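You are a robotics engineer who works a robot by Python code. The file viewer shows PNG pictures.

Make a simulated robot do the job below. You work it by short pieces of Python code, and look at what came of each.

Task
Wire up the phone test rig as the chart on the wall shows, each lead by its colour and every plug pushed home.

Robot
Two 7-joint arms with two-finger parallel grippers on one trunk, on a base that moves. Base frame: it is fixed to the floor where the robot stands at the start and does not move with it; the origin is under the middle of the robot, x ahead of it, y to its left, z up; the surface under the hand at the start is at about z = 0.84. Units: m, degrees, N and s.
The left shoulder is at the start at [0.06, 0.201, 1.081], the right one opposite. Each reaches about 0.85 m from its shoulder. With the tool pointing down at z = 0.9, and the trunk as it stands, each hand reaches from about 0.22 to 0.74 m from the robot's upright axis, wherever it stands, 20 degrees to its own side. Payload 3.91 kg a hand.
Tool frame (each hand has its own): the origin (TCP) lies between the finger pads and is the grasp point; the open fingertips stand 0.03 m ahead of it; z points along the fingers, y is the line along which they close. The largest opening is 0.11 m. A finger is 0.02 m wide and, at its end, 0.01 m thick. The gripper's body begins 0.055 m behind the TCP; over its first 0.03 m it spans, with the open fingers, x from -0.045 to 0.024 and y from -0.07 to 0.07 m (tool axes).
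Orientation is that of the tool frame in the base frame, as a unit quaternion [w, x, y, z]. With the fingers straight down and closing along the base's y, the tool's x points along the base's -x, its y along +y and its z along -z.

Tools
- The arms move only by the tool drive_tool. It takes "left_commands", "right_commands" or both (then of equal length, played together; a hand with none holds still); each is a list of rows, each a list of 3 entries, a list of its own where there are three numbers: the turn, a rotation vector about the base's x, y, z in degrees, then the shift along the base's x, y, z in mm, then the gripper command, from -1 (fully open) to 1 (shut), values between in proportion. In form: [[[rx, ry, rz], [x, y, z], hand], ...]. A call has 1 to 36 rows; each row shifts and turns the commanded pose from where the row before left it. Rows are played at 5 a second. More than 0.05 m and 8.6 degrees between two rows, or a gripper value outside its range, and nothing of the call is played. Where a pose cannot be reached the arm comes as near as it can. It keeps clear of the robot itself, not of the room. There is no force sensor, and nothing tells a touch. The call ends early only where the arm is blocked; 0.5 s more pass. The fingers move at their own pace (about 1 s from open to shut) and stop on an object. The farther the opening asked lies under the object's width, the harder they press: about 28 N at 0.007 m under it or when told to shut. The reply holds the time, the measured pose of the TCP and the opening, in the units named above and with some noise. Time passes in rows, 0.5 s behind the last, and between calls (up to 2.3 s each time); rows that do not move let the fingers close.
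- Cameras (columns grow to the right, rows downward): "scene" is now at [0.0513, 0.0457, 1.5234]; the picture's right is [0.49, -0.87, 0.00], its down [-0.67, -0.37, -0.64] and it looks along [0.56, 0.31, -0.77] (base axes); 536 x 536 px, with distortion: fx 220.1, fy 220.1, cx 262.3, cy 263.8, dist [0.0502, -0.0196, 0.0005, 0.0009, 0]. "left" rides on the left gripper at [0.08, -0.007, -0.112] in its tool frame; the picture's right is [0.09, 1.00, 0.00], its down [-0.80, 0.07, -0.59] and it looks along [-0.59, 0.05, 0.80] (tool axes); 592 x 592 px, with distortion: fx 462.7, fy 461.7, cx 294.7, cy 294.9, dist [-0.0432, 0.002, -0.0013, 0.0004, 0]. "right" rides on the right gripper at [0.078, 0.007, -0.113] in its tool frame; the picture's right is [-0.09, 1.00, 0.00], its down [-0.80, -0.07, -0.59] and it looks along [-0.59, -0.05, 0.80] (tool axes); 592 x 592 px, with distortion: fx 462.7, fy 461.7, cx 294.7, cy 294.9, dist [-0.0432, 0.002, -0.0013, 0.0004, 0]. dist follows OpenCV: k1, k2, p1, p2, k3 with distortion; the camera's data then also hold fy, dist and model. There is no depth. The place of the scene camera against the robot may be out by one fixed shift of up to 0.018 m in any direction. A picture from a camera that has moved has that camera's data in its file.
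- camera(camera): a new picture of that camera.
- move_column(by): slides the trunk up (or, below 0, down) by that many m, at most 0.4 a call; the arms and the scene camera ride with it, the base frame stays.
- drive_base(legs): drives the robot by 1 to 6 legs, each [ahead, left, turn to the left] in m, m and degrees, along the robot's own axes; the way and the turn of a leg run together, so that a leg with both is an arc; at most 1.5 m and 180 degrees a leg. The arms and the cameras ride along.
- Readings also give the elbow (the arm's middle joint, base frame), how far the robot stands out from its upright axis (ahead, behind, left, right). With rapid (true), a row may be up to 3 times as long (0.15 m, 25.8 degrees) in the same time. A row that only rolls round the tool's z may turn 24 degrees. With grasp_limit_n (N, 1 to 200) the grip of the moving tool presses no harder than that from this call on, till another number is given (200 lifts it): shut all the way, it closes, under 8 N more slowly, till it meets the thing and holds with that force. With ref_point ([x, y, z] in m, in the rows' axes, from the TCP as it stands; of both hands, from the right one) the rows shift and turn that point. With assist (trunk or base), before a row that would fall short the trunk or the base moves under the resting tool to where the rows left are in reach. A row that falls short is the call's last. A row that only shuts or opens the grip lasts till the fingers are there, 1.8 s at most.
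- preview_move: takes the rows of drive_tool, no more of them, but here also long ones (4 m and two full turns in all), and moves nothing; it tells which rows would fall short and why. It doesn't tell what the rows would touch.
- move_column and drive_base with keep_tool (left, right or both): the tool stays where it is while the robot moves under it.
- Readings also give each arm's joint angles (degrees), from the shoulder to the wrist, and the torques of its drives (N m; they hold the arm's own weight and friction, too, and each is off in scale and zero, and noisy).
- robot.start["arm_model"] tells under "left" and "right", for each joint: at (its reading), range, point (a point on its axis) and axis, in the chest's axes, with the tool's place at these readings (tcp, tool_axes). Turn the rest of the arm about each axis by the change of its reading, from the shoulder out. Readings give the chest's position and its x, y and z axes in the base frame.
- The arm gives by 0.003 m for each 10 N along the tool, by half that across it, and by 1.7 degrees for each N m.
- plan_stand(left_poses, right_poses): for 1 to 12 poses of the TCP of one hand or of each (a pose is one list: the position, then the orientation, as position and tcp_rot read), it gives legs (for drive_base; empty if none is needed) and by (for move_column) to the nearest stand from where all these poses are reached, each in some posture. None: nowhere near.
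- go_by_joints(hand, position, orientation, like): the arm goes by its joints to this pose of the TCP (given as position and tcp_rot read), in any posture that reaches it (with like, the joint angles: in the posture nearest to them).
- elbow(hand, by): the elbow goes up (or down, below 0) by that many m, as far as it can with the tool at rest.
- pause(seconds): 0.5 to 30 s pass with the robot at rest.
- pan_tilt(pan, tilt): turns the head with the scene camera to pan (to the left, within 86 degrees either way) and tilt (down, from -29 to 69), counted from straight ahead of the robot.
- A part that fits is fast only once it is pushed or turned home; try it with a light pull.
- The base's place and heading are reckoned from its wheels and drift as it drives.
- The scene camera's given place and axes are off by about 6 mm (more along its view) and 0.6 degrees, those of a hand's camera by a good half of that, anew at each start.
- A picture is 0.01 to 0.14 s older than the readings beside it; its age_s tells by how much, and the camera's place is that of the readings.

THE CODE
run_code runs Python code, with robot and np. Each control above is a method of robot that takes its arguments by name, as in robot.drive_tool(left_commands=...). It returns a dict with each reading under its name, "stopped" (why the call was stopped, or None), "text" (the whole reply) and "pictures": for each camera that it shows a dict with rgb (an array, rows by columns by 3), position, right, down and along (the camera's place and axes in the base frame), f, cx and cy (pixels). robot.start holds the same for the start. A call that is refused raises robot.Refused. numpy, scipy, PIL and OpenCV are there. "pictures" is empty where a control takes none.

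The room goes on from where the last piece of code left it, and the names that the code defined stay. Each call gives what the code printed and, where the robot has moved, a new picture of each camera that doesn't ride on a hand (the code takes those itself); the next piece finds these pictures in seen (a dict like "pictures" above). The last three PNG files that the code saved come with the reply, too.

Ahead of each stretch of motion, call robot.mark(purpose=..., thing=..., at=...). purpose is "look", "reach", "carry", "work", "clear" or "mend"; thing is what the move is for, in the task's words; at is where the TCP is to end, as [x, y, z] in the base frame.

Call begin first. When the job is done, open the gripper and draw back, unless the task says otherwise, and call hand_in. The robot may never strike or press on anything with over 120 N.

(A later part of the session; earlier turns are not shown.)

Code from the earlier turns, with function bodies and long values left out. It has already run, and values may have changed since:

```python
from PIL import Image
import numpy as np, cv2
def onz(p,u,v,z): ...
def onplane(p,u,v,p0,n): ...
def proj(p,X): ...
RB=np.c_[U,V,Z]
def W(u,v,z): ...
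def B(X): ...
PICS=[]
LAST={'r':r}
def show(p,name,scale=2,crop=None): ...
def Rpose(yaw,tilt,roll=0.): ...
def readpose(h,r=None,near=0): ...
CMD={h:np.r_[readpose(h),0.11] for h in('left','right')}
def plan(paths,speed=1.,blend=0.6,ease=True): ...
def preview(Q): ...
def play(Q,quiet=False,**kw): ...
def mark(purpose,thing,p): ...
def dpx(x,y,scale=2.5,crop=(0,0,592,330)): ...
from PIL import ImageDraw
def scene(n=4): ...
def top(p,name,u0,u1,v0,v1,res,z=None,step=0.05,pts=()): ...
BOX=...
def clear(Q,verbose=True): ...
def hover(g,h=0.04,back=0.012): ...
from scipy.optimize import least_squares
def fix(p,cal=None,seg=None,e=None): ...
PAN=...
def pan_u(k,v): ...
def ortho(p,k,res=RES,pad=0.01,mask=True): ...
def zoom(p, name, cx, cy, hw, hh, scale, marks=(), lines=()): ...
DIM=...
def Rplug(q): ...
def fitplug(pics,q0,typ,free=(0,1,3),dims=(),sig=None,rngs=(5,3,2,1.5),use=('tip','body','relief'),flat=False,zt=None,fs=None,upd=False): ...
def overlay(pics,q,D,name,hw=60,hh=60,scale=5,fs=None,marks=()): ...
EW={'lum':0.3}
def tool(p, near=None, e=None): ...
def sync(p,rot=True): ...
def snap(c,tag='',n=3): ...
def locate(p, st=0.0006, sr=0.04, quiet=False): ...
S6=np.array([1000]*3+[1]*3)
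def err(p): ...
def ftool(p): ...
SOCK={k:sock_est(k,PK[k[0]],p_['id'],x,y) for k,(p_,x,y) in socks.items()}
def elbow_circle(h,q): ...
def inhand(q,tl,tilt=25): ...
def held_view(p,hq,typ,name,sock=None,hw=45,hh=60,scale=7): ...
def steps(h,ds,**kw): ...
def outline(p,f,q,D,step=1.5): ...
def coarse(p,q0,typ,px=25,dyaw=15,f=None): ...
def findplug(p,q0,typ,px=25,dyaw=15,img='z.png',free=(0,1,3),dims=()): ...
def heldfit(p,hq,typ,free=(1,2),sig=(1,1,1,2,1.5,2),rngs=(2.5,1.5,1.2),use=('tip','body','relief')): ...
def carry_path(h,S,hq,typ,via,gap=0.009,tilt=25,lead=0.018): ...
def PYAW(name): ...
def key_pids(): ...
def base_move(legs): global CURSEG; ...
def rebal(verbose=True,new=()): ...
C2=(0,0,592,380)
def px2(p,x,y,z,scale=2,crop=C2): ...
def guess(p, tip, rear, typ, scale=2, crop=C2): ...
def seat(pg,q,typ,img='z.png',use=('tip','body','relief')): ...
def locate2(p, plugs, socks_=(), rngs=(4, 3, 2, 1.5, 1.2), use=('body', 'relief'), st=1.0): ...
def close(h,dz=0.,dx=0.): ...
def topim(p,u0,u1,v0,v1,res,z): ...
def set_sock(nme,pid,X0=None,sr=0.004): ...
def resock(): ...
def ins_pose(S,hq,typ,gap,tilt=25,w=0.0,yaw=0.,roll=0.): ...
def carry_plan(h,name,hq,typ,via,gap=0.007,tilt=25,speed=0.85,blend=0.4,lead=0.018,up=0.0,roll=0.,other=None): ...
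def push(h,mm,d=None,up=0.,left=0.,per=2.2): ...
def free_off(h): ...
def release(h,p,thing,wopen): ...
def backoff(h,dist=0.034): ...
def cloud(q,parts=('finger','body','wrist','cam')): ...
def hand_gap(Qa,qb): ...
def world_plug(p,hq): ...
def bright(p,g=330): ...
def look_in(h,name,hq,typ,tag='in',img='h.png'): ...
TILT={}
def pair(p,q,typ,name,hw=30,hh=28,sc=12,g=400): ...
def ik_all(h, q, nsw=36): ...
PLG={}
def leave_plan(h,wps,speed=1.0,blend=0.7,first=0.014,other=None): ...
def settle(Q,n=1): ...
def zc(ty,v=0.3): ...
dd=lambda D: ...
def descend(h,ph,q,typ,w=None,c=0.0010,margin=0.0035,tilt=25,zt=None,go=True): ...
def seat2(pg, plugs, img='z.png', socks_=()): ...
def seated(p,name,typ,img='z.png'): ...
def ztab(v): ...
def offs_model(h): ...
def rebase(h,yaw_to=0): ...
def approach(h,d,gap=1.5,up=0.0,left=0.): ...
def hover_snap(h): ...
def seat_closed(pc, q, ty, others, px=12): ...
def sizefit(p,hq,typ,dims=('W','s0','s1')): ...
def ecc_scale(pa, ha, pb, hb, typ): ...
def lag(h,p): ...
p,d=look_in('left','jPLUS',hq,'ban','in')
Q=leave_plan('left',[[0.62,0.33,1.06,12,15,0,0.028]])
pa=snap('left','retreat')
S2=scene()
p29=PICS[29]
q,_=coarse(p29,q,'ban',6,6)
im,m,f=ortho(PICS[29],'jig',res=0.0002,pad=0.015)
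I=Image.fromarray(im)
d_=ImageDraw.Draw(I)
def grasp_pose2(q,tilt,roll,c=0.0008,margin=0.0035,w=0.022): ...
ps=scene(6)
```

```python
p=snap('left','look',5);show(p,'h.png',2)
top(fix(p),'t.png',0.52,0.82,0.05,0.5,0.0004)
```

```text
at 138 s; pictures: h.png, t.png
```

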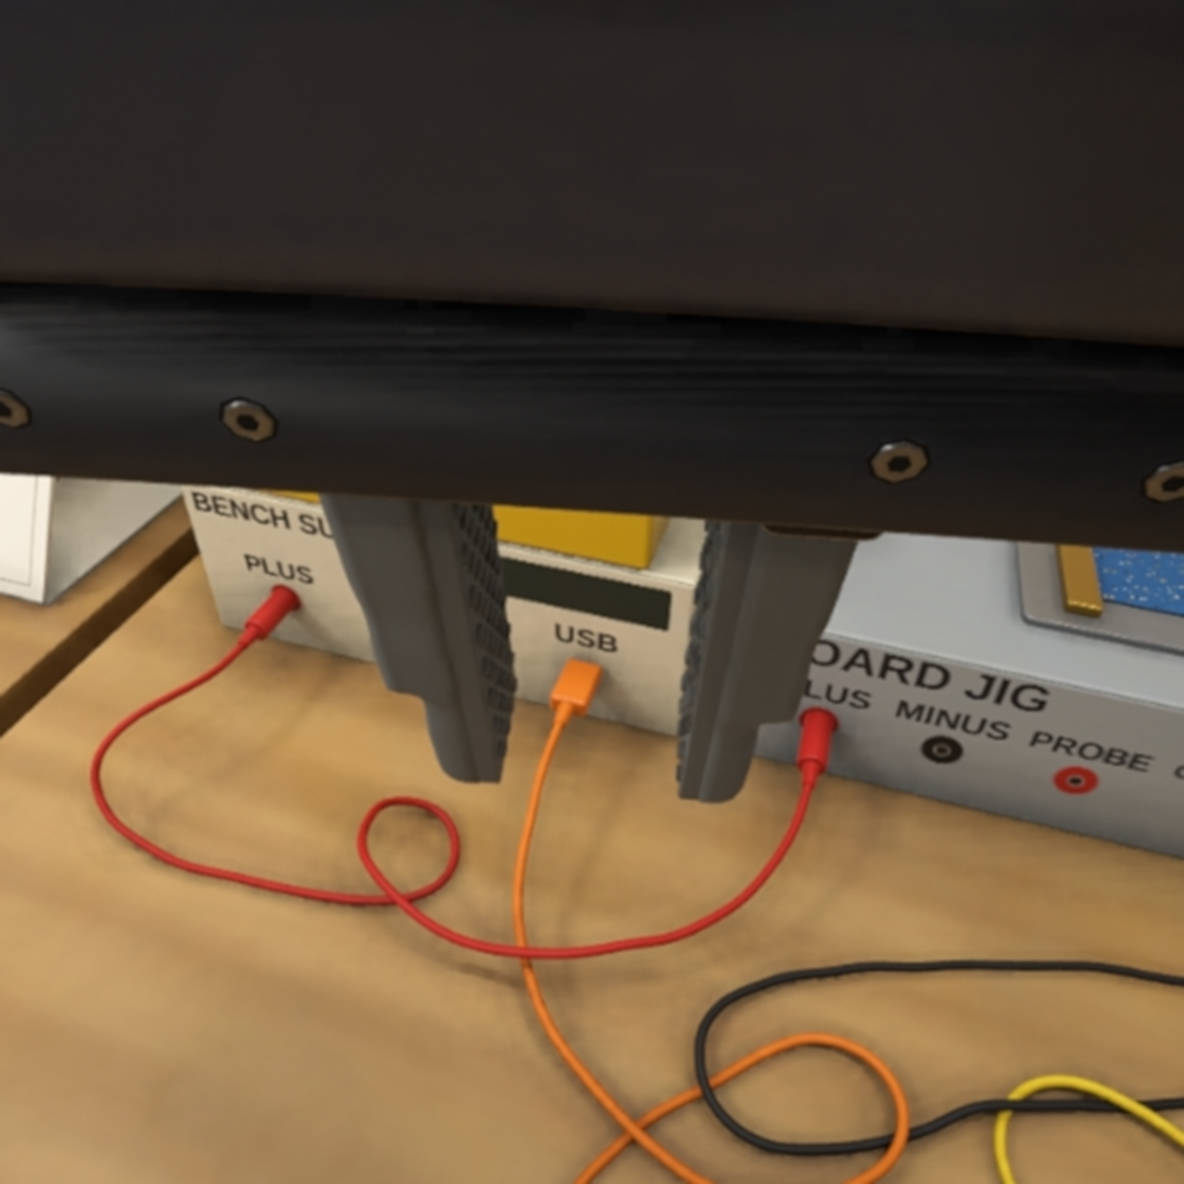

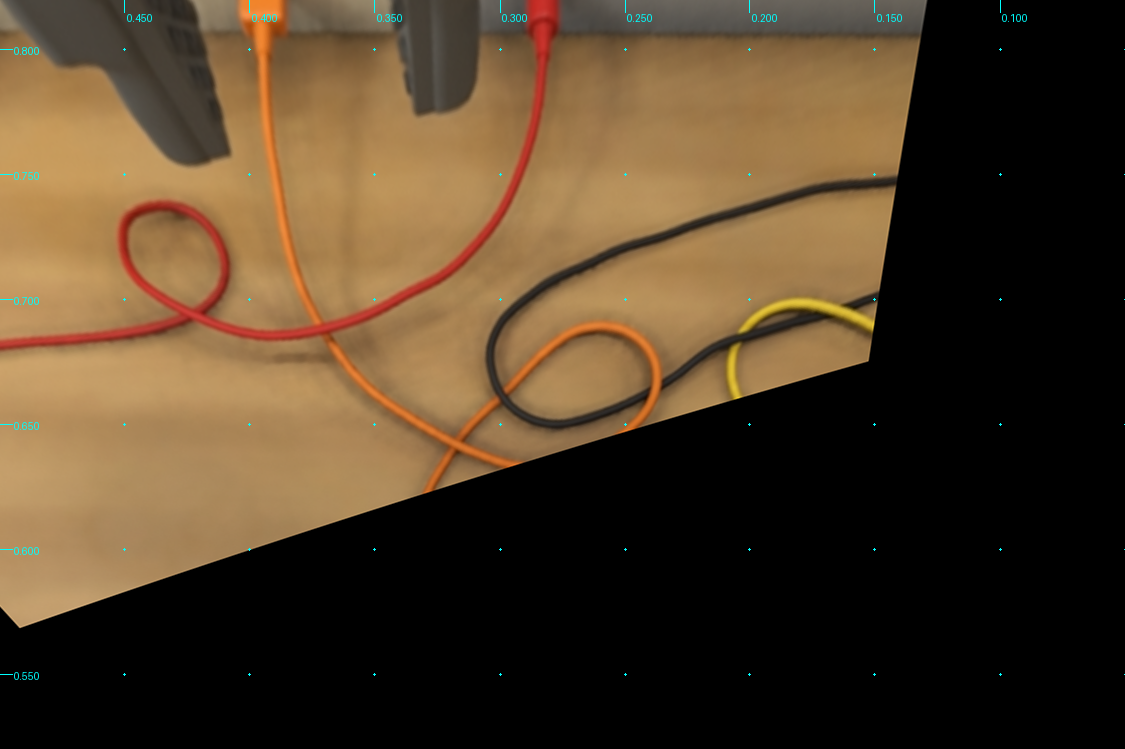

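```python
BOX['jig'][5]=0.920
g,below=grasp_pose2(PLG['b1'],tilt=10,roll=4,w=0.022);print(g,below)
hv=hover(g,0.04);hv[6]=0.022
mid=np.array([0.72,0.14,0.985,-50,11,3,0.022])
Q=plan({'left':[mid,hv]},speed=1,blend=0.8);clear(Q['left']);r=preview(Q)
Q2=plan({'left':[mid,hv,g]},speed=1,blend=0.3);clear(Q2['left']);r=preview(Q2)
print(ik_all('left',g))
```

```text
[  0.7681   0.0494   0.8736 -78.4606  10.       4.       0.022 ] 0.003458815561559886
clearance [(('finger', 'jig'), np.float64(6.3)), (('finger', 'table'), np.float64(40.5)), (('body', 'jig'), np.float64(47.2)), (('finger', 'pro'), np.float64(81.3))]
14 rows: every row is in reach
clearance [(('finger', 'table'), np.float64(0.5)), (('finger', 'jig'), np.float64(3.9)), (('body', 'jig'), np.float64(7.2)), (('wrist', 'jig'), np.float64(46.8))]
14 rows: every row is in reach
[(-45, [-32, 87, -64, 41, 57, 69, -82], True), (-30, [-29, 83, -50, 41, 41, 65, -78], True), (-15, [-25, 80, -35, 41, 25, 62, -73], True), (0, [-21, 77, -20, 41, 8, 60, -67], True), (15, [-16, 76, -4, 41, -9, 60, -61], True), (30, [-11, 76, 11, 41, -26, 62, -55], True), (45, [-6, 78, 26, 41, -42, 65, -50], True), (60, [-1, 81, 41, 41, -57, 69, -46], True), (75, [2, 85, 56, 41, -72, 74, -44], True)]
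at 138 s; pictures: scene
```

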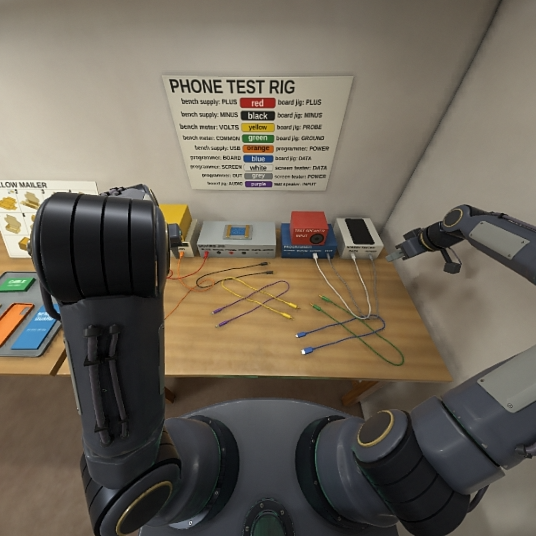

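```python
hv=hover(g,0.04);hv[0]-=0.006;hv[6]=0.022
mid=np.array([0.715,0.14,0.985,-50,11,3,0.022])
Q=plan({'left':[mid,hv]},speed=1,blend=0.8);clear(Q['left'])
mark('reach','black lead, first plug',g)
play(Q);TILT['left']=10
ph=hover_snap('left');show(ph,'h.png',2,C2)
q=findplug(ph,PLG['b1'],'ban',px=15,dyaw=6)
```

```text
clearance [(('finger', 'jig'), np.float64(12.3)), (('finger', 'table'), np.float64(40.5)), (('body', 'jig'), np.float64(47.5)), (('finger', 'pro'), np.float64(82.6))]
t 141.8 left read [  0.7612   0.0609   0.9134 -78.5277   9.8086   4.0664] cmd [  0.7597   0.0611   0.9136 -78.4606  10.       4.       0.022 ] open 0.0225 q [-25.8, 73.0, -30.7, 45.7, 19.2, 62.5, -72.3]
locate: no features
tool [  0.7589   0.0596   0.9127 -78.3798   9.8331   3.9112] minus cmd [-0.78 -1.54 -0.9   0.08 -0.17 -0.09] open 0.0225
coarse [  0.7694   0.0305   0.8458 -78.4606   0.       0.    ] 3.21
plug [0.7693 0.0308 0.8458] [-78.71   0.     0.  ] {} med 0.10 n 191 sd [0.06 0.09 0.2 ]
at 142 s; pictures: scene, h.png, z.png
```

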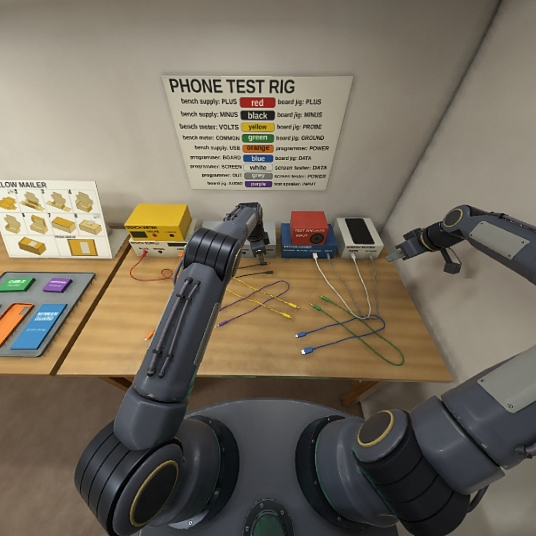

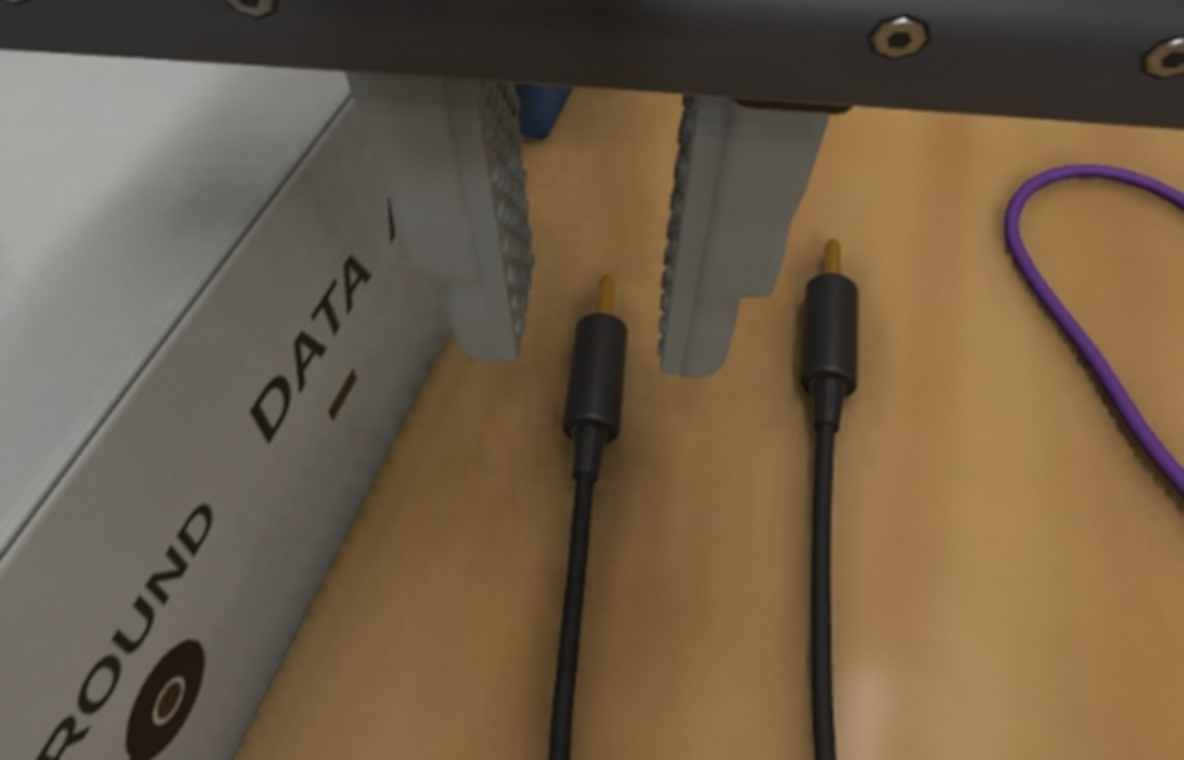

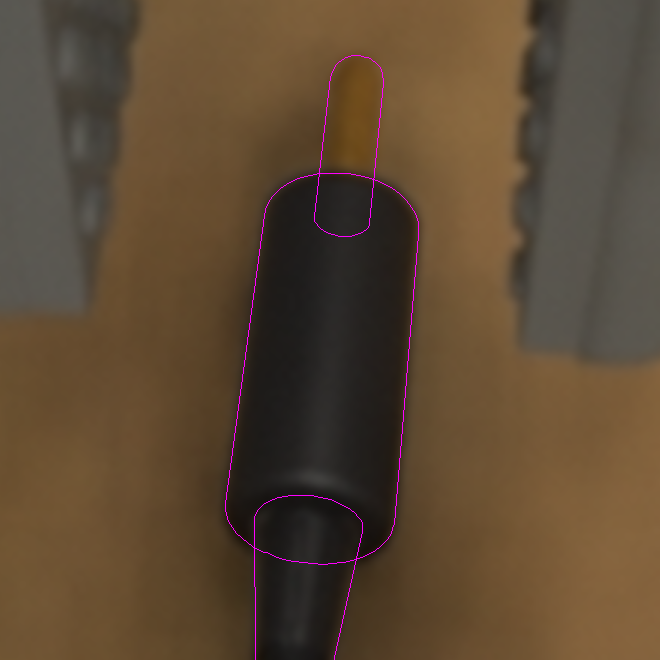

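```python
f_=fix(ph)
im=Image.fromarray(ph['rgb']).resize((592*3,592*3),Image.LANCZOS);d=ImageDraw.Draw(im)
for n_ in('jGROUND','jDATA','jAUDIO','jPROBE'):
    c=(proj(f_,W(*SOCK[n_]))[0]+0.5)*3;d.ellipse([c[0]-4,c[1]-4,c[0]+4,c[1]+4],outline=(0,255,0))
for z_ in(0.8404,0.920):
    pts=[tuple((proj(f_,W(pan_u('jig',v),v,z_))[0]+0.5)*3) for v in np.linspace(0.0,0.16,20)];d.line(pts,fill=(255,0,255))
im.crop((900,0,1776,1150)).rotate(180).save('h.png')
q2=findplug(ph,guess(ph,(833,240),(828,385),'ban'),'ban',px=10,dyaw=6)
```

```text
length 41.0
coarse [  0.722    0.0073   0.8459 -85.2103   0.       0.    ] 3.27
plug [0.722  0.0074 0.8459] [-85.14   0.     0.  ] {} med 0.13 n 164 sd [0.06 0.09 0.2 ]
at 142 s; pictures: h.png, z.png
```

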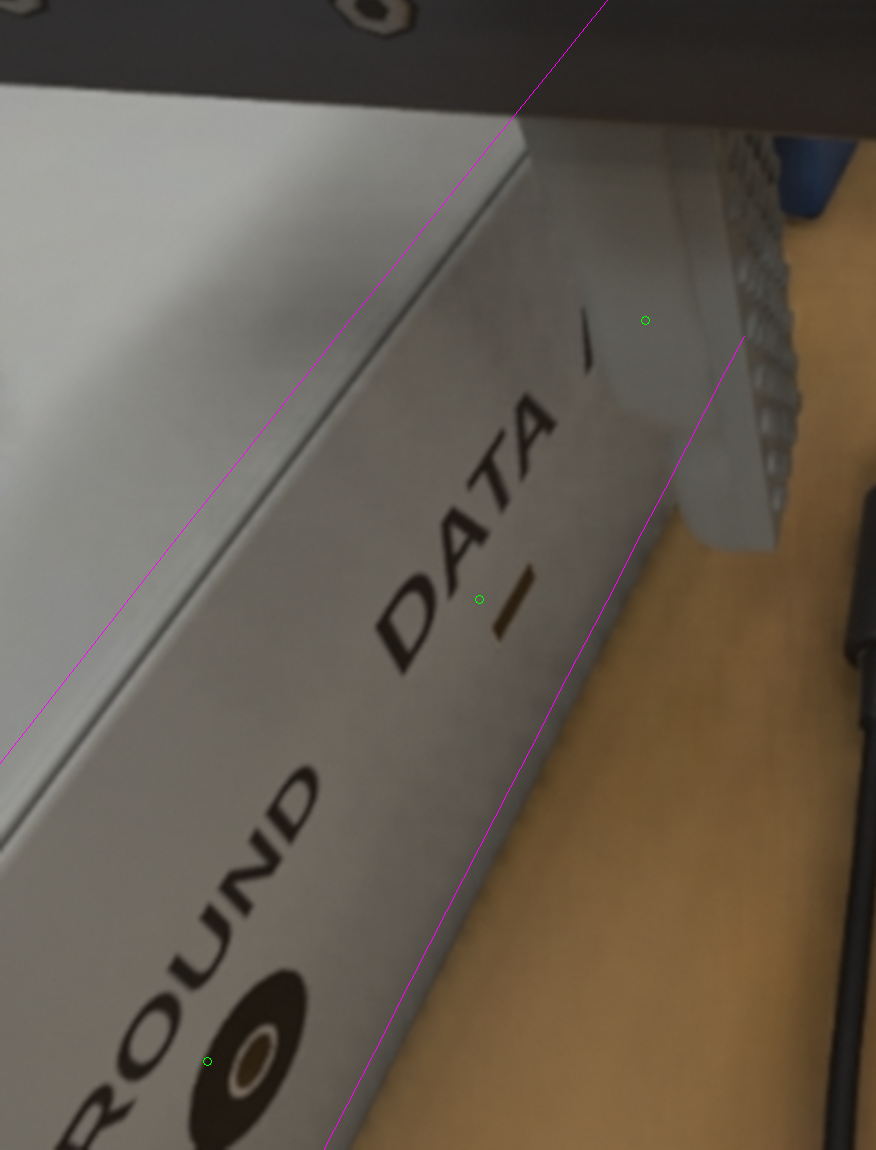

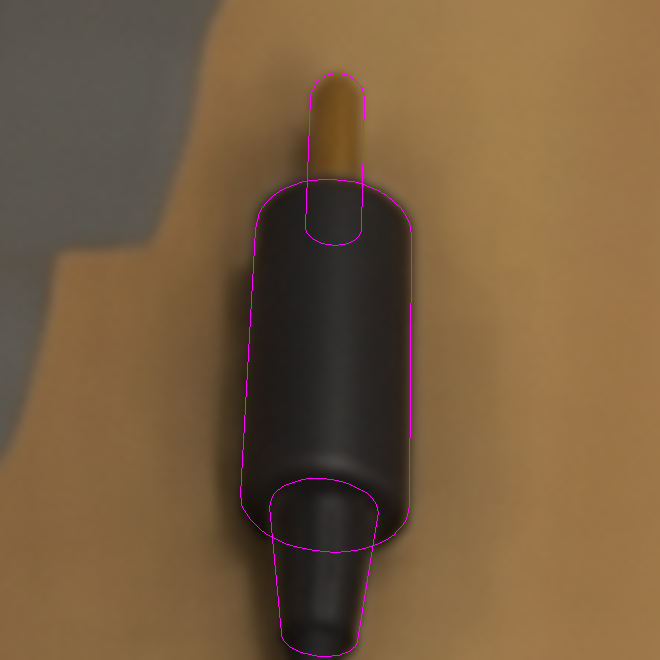

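```python
def cv(x,y): return np.array([(1776-x-0.5)/3-0.5,(1150-y-0.5)/3-0.5])
obs=[(W(*SOCK['jGROUND']),cv(253,1059)),(W(*SOCK['jDATA']),cv(514,602))]
e0=ph['e'].copy()
res=least_squares(lambda x:np.r_[np.concatenate([(proj(fix(ph,e=e0+np.r_[x*1e-3,0,0,0]),X)[0]-uv)/0.5 for X,uv in obs]),B(x)/[4,4,1.0]],np.zeros(3));print(B(res.x),res.fun)
ph['e']=e0+np.r_[res.x*1e-3,0,0,0];err(ph)
q=findplug(ph,PLG['b1'],'ban',px=15,dyaw=6,img=None);q2=findplug(ph,q2+np.r_[B(res.x)[:2]*1e-3,0,0,0,0],'ban',px=10,dyaw=4,img=None)
f_=fix(ph)
print('jig top edge',B(onplane(f_,*cv(265,500),W(0.8076,0.1,0.9),RB@[1,0,0])),B(onplane(f_,*cv(500,187),W(0.8074,0.1,0.9),RB@[1,0,0])))
g,below=grasp_pose2(q,tilt=10,roll=4,w=0.022);print(g);clear(g)
# real finger outline
print('finger outer corner',[B(onz(f_,*dpx(x,y,2,C2),0.895)) for x,y in((415,270),(455,283))])
```

```text
[3.4649 1.6112 1.4489] [-0.0231 -0.5232  0.0953  0.8295  0.8662  0.4028  1.4489]
tool [  0.7623   0.0612   0.9141 -78.3798   9.8331   3.9112] minus cmd [ 2.69  0.07  0.55  0.08 -0.17 -0.09] open 0.0225
coarse [  0.7732   0.0315   0.8458 -79.4606   0.       0.    ] 3.25
plug [0.7732 0.0313 0.8458] [-78.67   0.     0.  ] {} med 0.12 n 188 sd [0.06 0.09 0.21]
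coarse [  0.7256   0.0078   0.8459 -84.1423   0.       0.    ] 3.3
plug [0.7254 0.0077 0.8459] [-85.07   0.     0.  ] {} med 0.13 n 161 sd [0.06 0.09 0.2 ]
jig top edge [0.8076 0.0973 0.9196] [0.8074 0.0549 0.92  ]
[  0.7676   0.0491   0.8736 -78.6696  10.       4.       0.022 ]
clearance [(('finger', 'table'), np.float64(0.5)), (('finger', 'jig'), np.float64(4.4)), (('body', 'jig'), np.float64(7.2)), (('wrist', 'jig'), np.float64(46.8))]
finger outer corner [array([0.7946, 0.0625, 0.895 ]), array([0.7868, 0.0634, 0.895 ])]
at 142 s; pictures: none, as the robot has not moved
```

```python
PLG['b1']=q.copy();PLG['b2']=q2.copy()
sync(ph,rot=False)
g[0]-=0.001;g[2]+=0.0004
a=g.copy();a[2]+=0.016;a[0]-=0.001;b=g.copy();b[2]+=0.003
Q=plan({'left':[a,b]},speed=0.4);Q['left']=np.vstack([Q['left'],g]);clear(Q['left'])
play(Q,quiet=True);pg=snap('left','atgrasp');pg['tilt']=10;pg['e']=ph['e'].copy();err(pg)
print('read-cmd',np.round((readpose('left',near=CMD['left'][3])-CMD['left'][:6])*S6,2),pg['rd']['left_joint torques'])
hz=seat2(pg,[(q,'ban'),(q2,'ban')]);show(pg,'h.png',2,C2)
```

```text
clearance [(('finger', 'table'), np.float64(0.9)), (('finger', 'jig'), np.float64(5.4)), (('body', 'jig'), np.float64(7.6)), (('wrist', 'jig'), np.float64(47.4))]
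tool [  0.7677   0.0494   0.8744 -78.9246   9.6018   3.7834] minus cmd [ 1.08  0.32  0.42 -0.25 -0.4  -0.22] open 0.0225
read-cmd [-0.   -1.43 -0.39 -0.34 -0.37 -0.11] [-7.31, -21.21, -0.75, -5.35, 0.2, -0.18, 0.08]
shift [ 0.12  0.02 -0.21]
tool [  0.7674   0.0483   0.8742 -78.9246   9.6018   3.7834] minus cmd [ 0.75 -0.76  0.21 -0.25 -0.4  -0.22] open 0.0225
inhand [ 0.018   0.0005 -0.0283  0.2544  0.3814 -3.7851] tip clearance 2.6 margin 3.0
at 143 s; pictures: scene, z.png, h.png
```

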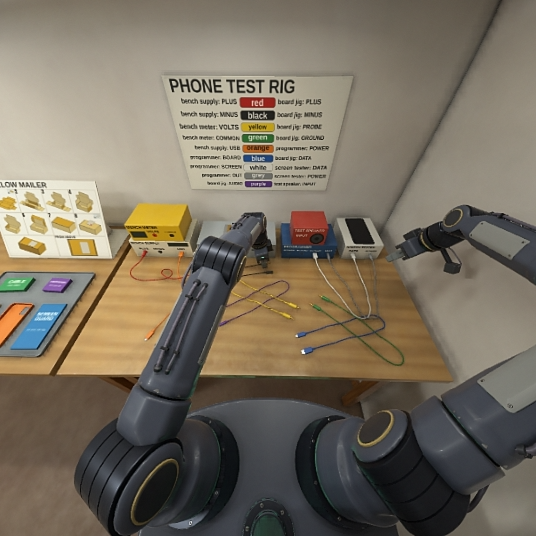

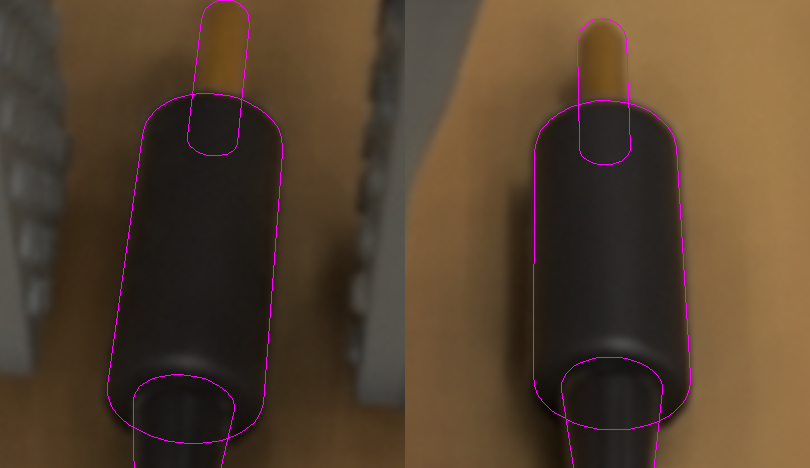

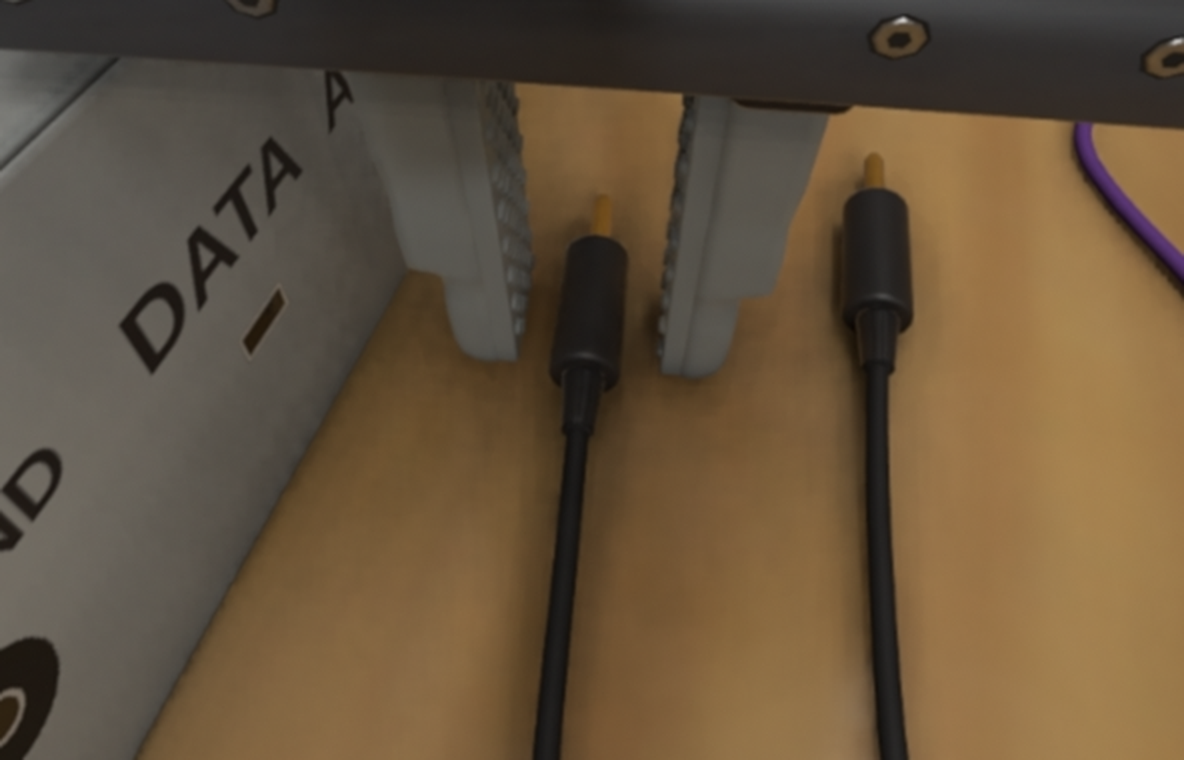

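```python
pc=close('left',dz=-0.0009);pc['tilt']=10;pc['e']=pg['e'].copy()
hz2=seat_closed(pc,q,'ban',[(q2,'ban')]);print(hz2)
hq=heldfit(pc,[hz2[0],0,hz2[2],0,0,0],'ban')
held_view(bright(pc,420),hq,'ban','h.png')
```

```text
open 0.0108
shift [ 0.22 -0.71 -0.73]
tool [  0.7671   0.0475   0.8724 -78.8123   9.7507   3.6786] minus cmd [ 0.51 -1.62 -0.69 -0.14 -0.25 -0.32] open 0.0108
[ 0.0235  0.0011 -0.0213  0.1476 15.2401 -3.7174]
plug [ 0.0235 -0.0002 -0.0228] [0. 0. 0.] {} med 0.19 n 101 sd [0.05 0.28]
at 144 s; pictures: scene, h.png
```

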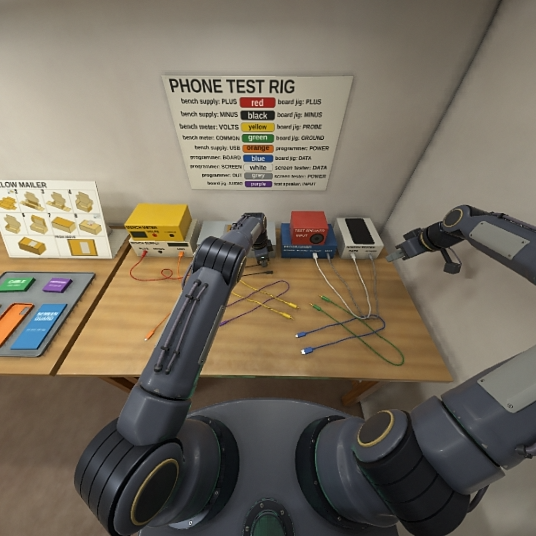

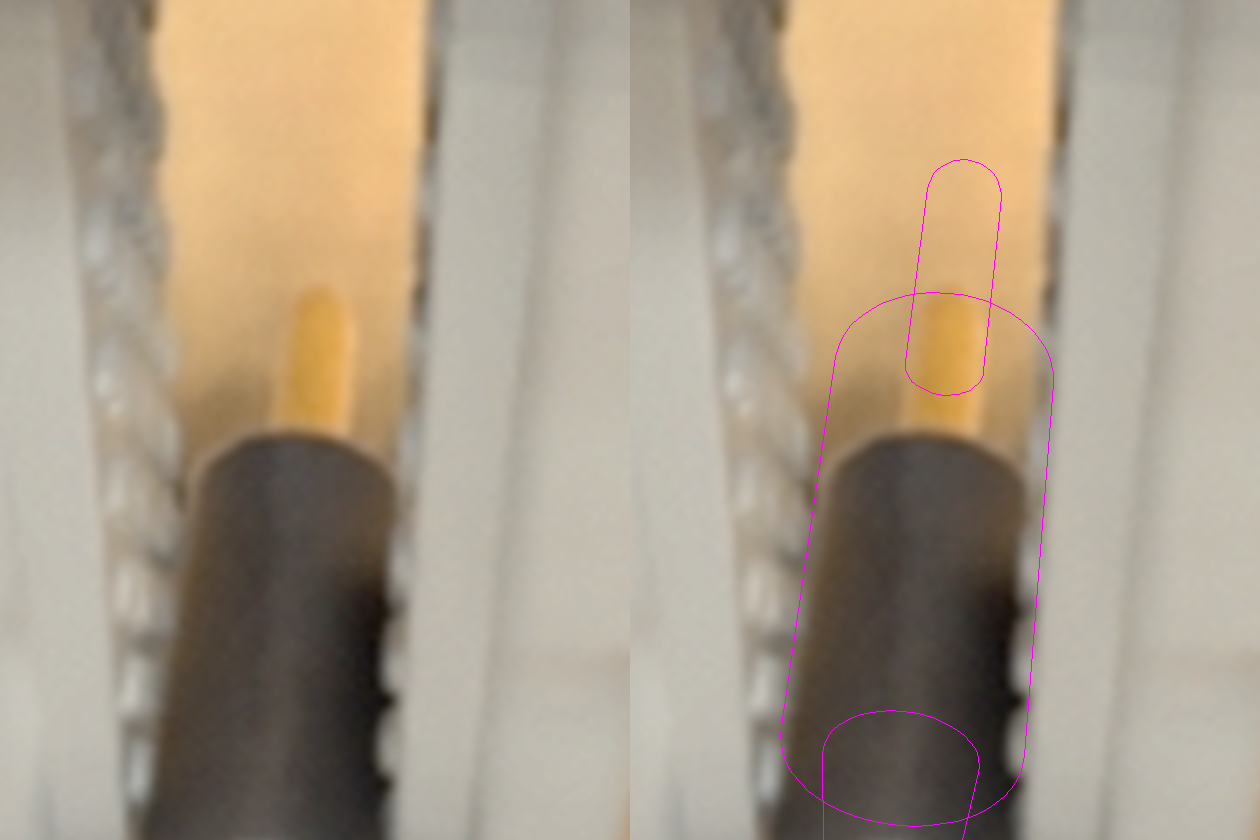

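```python
hz2=inhand(q,tool(pc),10);print(hz2,hz)
hq=heldfit(pc,[hz[0],0,hz2[2],0,0,0],'ban')
hq_b=heldfit(pc,hq,'ban',free=(0,1,2,3,4),sig=(1,1,1,2,1.5,2))
def held_pair(p,hq,typ,name,g=400,hw=40,hh=62,sc=7):
    f=ftool(p);g_=bright(p,g);c=proj(f,W(*hq[:3])+RB@Rplug(hq)@np.array([-0.010,0,0]))[0]
    Image.fromarray(np.hstack([np.array(zoom(g_,None,c[0],c[1],hw,hh,sc)[1]),overlay([g_],hq,DIM[typ],None,hw,hh,sc,fs=[f])])).save(name)
held_pair(pc,hq,'ban','h.png')
```

```text
[ 0.0172  0.0011 -0.0266  0.1424  0.2401 -3.6792] [ 0.018   0.0005 -0.0283  0.2544  0.3814 -3.7851]
plug [ 0.018  -0.0001 -0.0275] [0. 0. 0.] {} med 0.15 n 208 sd [0.04 0.09]
plug [ 0.017  -0.0003 -0.0264] [-0.43 -1.14  0.  ] {} med 0.14 n 209 sd [0.59 0.07 0.61 0.24 0.99]
at 144 s; pictures: h.png
```

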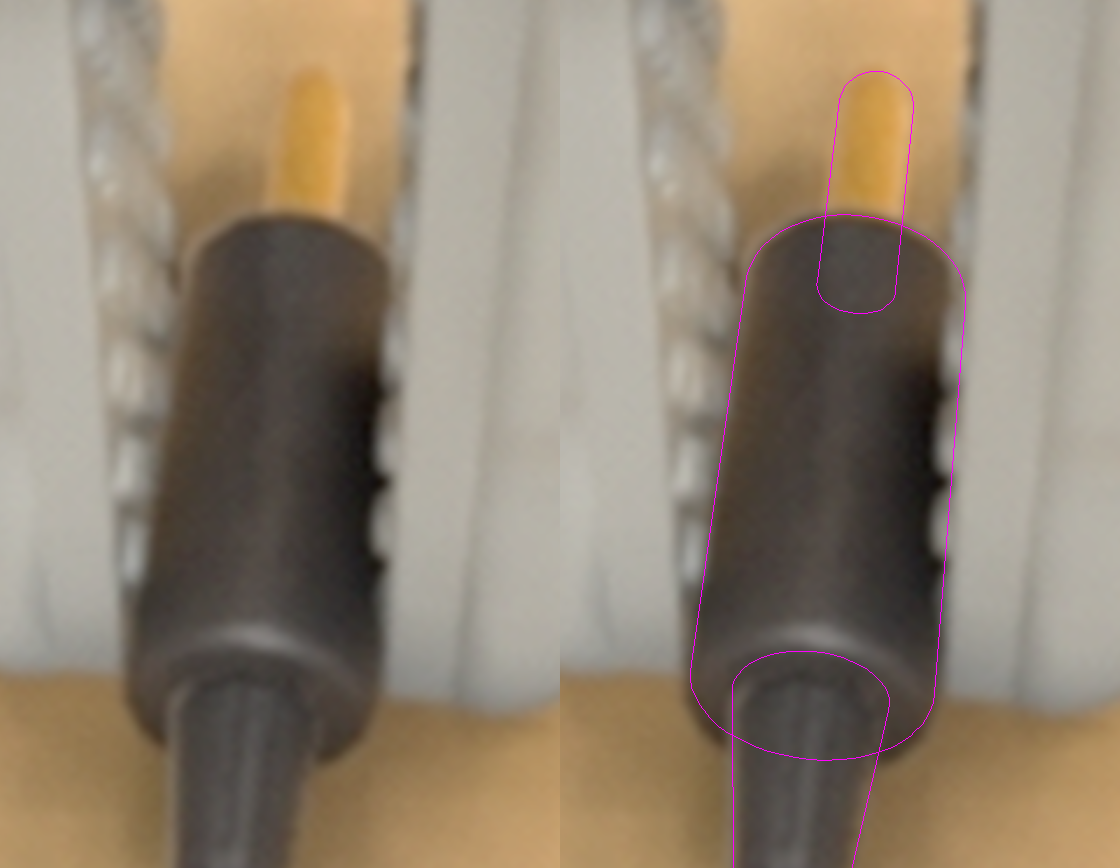

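```python
hq=np.array([0.0175,-0.0002,-0.0269,0,0,0.]);hq=heldfit(pc,hq,'ban')
c=CMD['left'].copy()
w1=c+[-0.006,0.004,0.035,0,0,0,0]
w2=np.array([0.715,0.20,1.01,-50,16,0,0])
w3=np.array([0.61,0.50,1.15,5,30,0,0])
w4=np.array([0.49,0.80,1.27,50,45,0,0])
Q=plan({'left':[w1,w2,w3,w4]},speed=0.85,blend=0.8);clear(Q['left']);preview(Q);print(np.round(Q['left'][:5],4));print(elbow_circle('left',w4))
```

```text
plug [ 0.0175 -0.0001 -0.0269] [0. 0. 0.] {} med 0.15 n 209 sd [0.04 0.09]
clearance [(('finger', 'table'), np.float64(13.1)), (('body', 'jig'), np.float64(18.9)), (('finger', 'jig'), np.float64(18.9)), (('wrist', 'jig'), np.float64(59.1))]
25 rows: every row is in reach
[[  0.7637   0.0542   0.8854 -77.8764  10.166    3.8893   0.    ]
 [  0.7571   0.0685   0.91   -75.4542  10.6729   3.5514   0.    ]
 [  0.7476   0.0955   0.9364 -70.358   11.7395   2.8404   0.    ]
 [  0.738    0.1261   0.9586 -64.4231  12.982    2.0138   0.    ]
 [  0.7282   0.1572   0.9801 -58.3607  14.2587   1.1925   0.    ]]
(np.float64(0.6080061521741527), array([0.2835, 0.4745, 1.2558]), np.float64(0.11481715247741592), np.float64(0.39719101555588876))
at 144 s; pictures: scene
```

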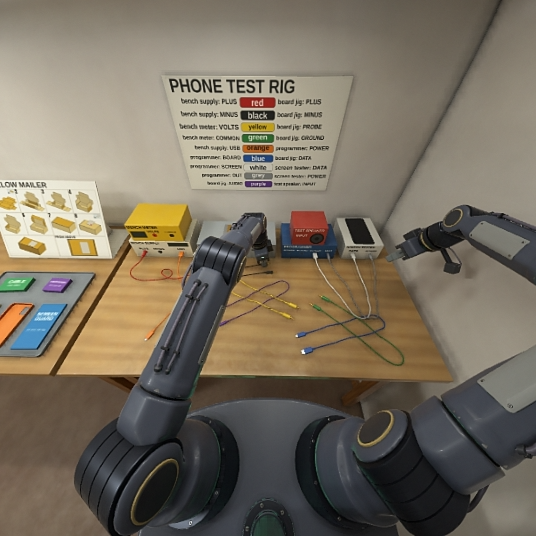

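```python
mark('work','black lead, drawn free of the orange and yellow leads',w4)
play(Q)
ps=scene(5);show(ps,'s.png',2)
top(ps,'t.png',0.33,0.84,-0.25,0.8,0.0008)
```

```text
t 150.5 left read [ 0.4872  0.8003  1.2691 50.0973 44.7305 -0.009 ] cmd [ 0.49  0.8   1.27 50.   45.    0.    0.  ] open 0.0108 q [22.8, 27.5, -66.0, 42.2, 40.4, 61.8, -24.8]
at 151 s; pictures: scene, s.png, t.png
```

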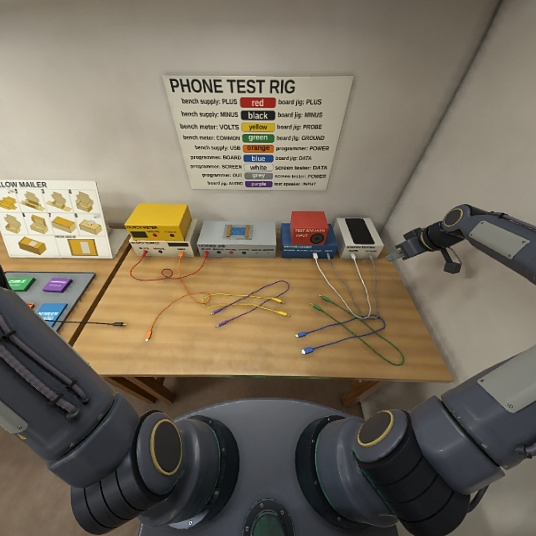

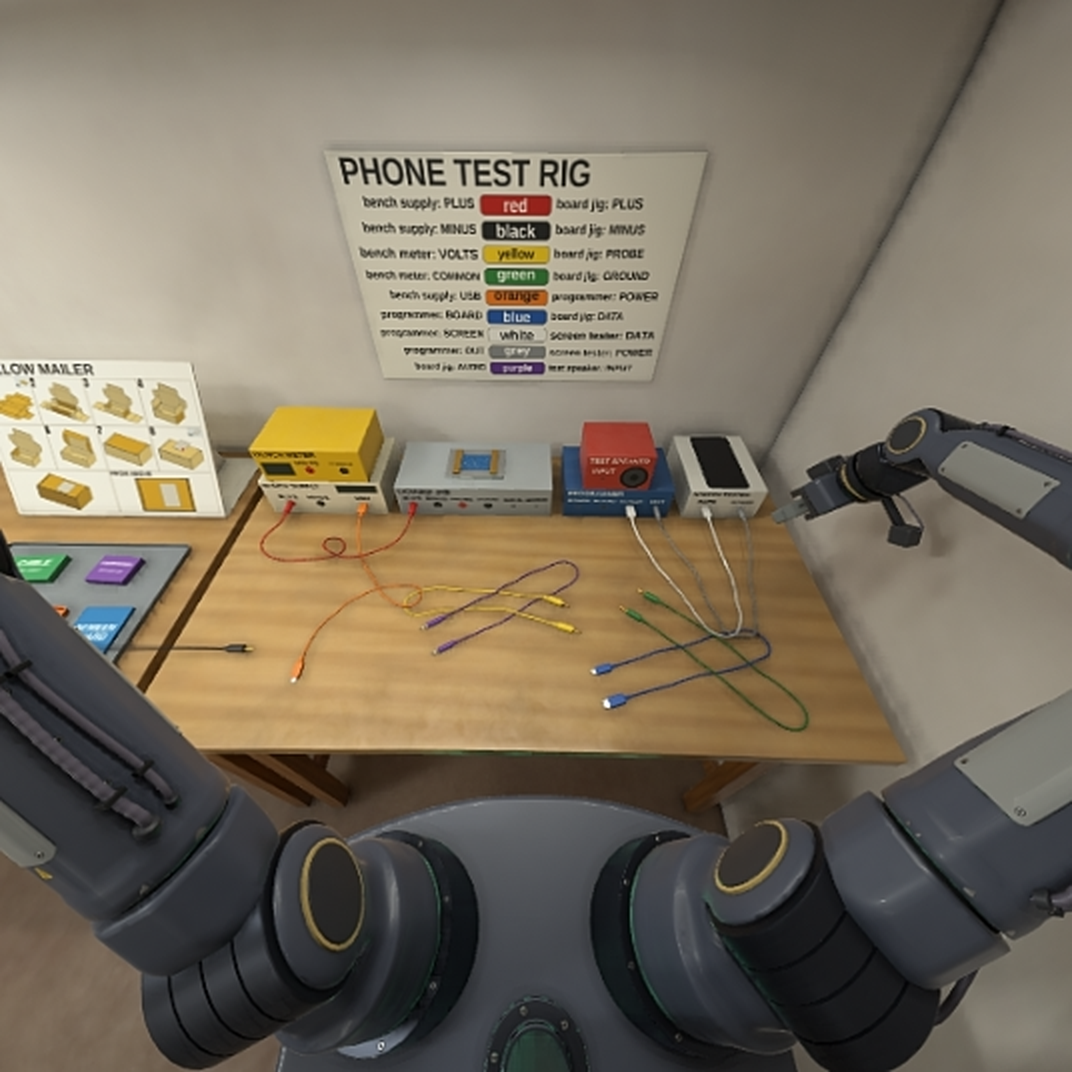

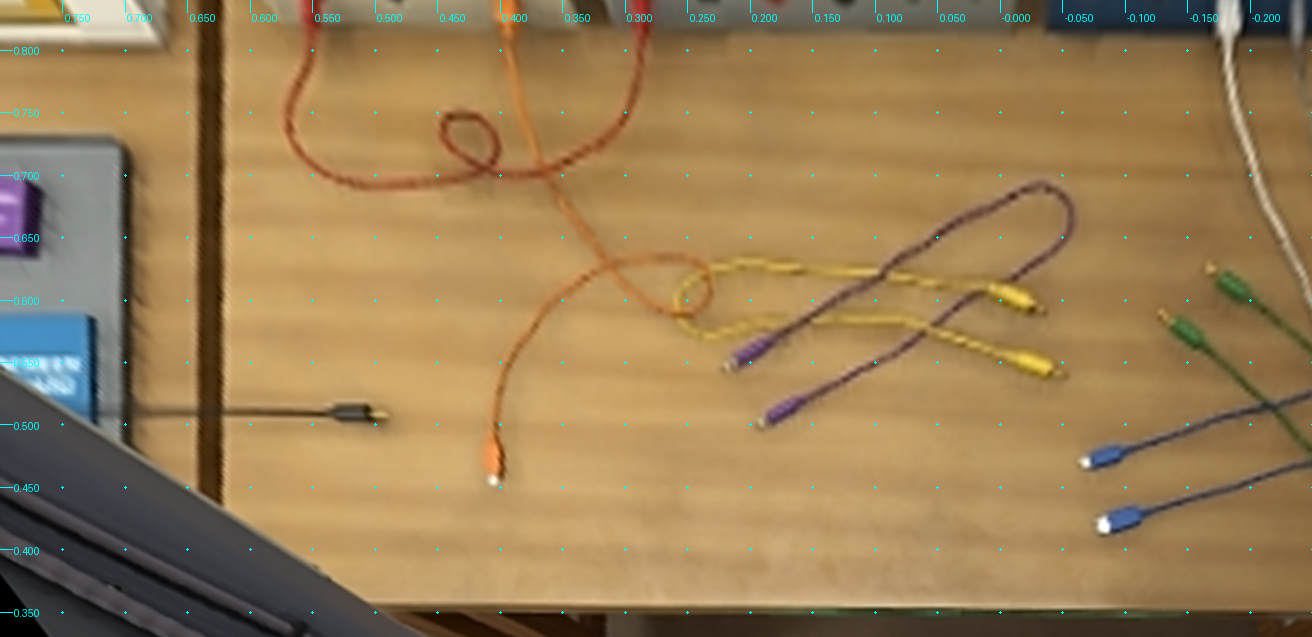

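```python
a=offs_model('left')[:3];a[2]=0;d=(Rpose(0,0,0)-Rpose(-78.5,0,0))@a;print(a*1000,d*1000);CMD['left'][:3]+=d
via=[np.array([0.635,0.61,1.265,25,38,0,0]),np.array([0.705,0.47,1.15,8,27,0,0]),np.array([0.73,0.34,1.03,0,17,0,0]),np.array([0.738,0.245,0.93,0,11,0,0])]
Q,t_=carry_plan('left','jMINUS',hq,'ban',via,gap=0.009,tilt=10,speed=0.9,blend=0.8,lead=0.012)
clear(Q['left']);preview(Q);print(t_);print(np.round(Q['left'][-7:],4))
```

```text
[-1.5862  0.053   0.    ] [1.2181 1.5968 0.    ]
clearance [(('finger', 'jig'), np.float64(25.0)), (('finger', 'table'), np.float64(27.5)), (('body', 'jig'), np.float64(41.4)), (('body', 'met'), np.float64(49.8))]
23 rows: every row is in reach
[ 0.7674  0.2343  0.8992 -0.3157 10.      0.      0.    ]
[[ 0.7327  0.3071  0.9951  0.0736 14.9349  0.      0.    ]
 [ 0.7357  0.2794  0.9654 -0.0092 13.1586  0.      0.    ]
 [ 0.7423  0.2542  0.9341 -0.0916 11.4882  0.      0.    ]
 [ 0.754   0.2397  0.9101 -0.2334 10.4288  0.      0.    ]
 [ 0.7614  0.2343  0.8992 -0.3157 10.      0.      0.    ]
 [ 0.7654  0.2343  0.8992 -0.3157 10.      0.      0.    ]
 [ 0.7674  0.2343  0.8992 -0.3157 10.      0.      0.    ]]
at 152 s; pictures: scene
```

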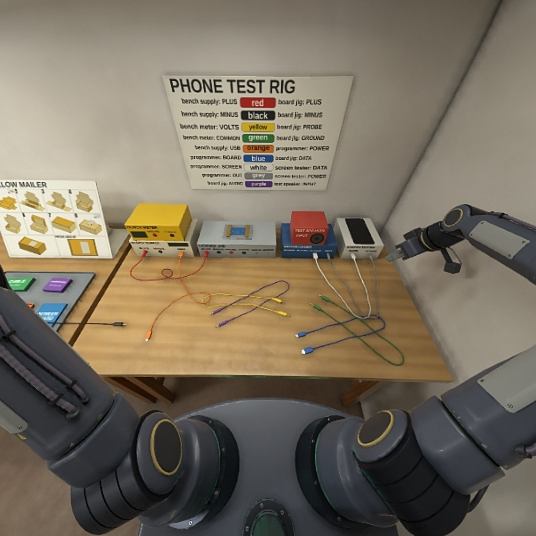

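```python
mark('carry','black plug to board jig MINUS',t_+[0.0235,0,0,0,0,0,0])
play(Q)
p,d=look_in('left','jMINUS',hq,'ban','pre');show(p,'s.png',2,C2)
h2=heldfit(p,hq,'ban',free=(1,2,3,4))
ps=scene(4);top(ps,'t.png',0.33,0.84,-0.25,0.8,0.001)
```

```text
t 157.9 left read [ 0.7636  0.2307  0.8978 -0.6294  9.8365  0.0956] cmd [ 0.7674  0.2343  0.8992 -0.3157 10.      0.      0.    ] open 0.0108 q [-22.8, 70.1, -50.5, 58.0, 32.3, 55.4, -15.5]
locate 86 3 rms 0.08 e [1.62 0.62 0.64] [-0.003 -0.007  0.006]
tip-socket: in -11.45 left -3.54 up -0.92 angles [-0.48 -0.11 -0.06]
  minus cmd [-2.4  -3.47 -0.86 -0.17 -0.11 -0.06] torq [-7.77, -19.5, -2.88, -5.05, 0.08, -0.08, 0.15] open 0.0108 t 157.9
plug [ 0.0175  0.0003 -0.027 ] [ 0.72 -0.1   0.  ] {} med 0.25 n 221 sd [0.05 0.08 0.13 0.56]
at 158 s; pictures: scene, h.png, s.png, t.png
```

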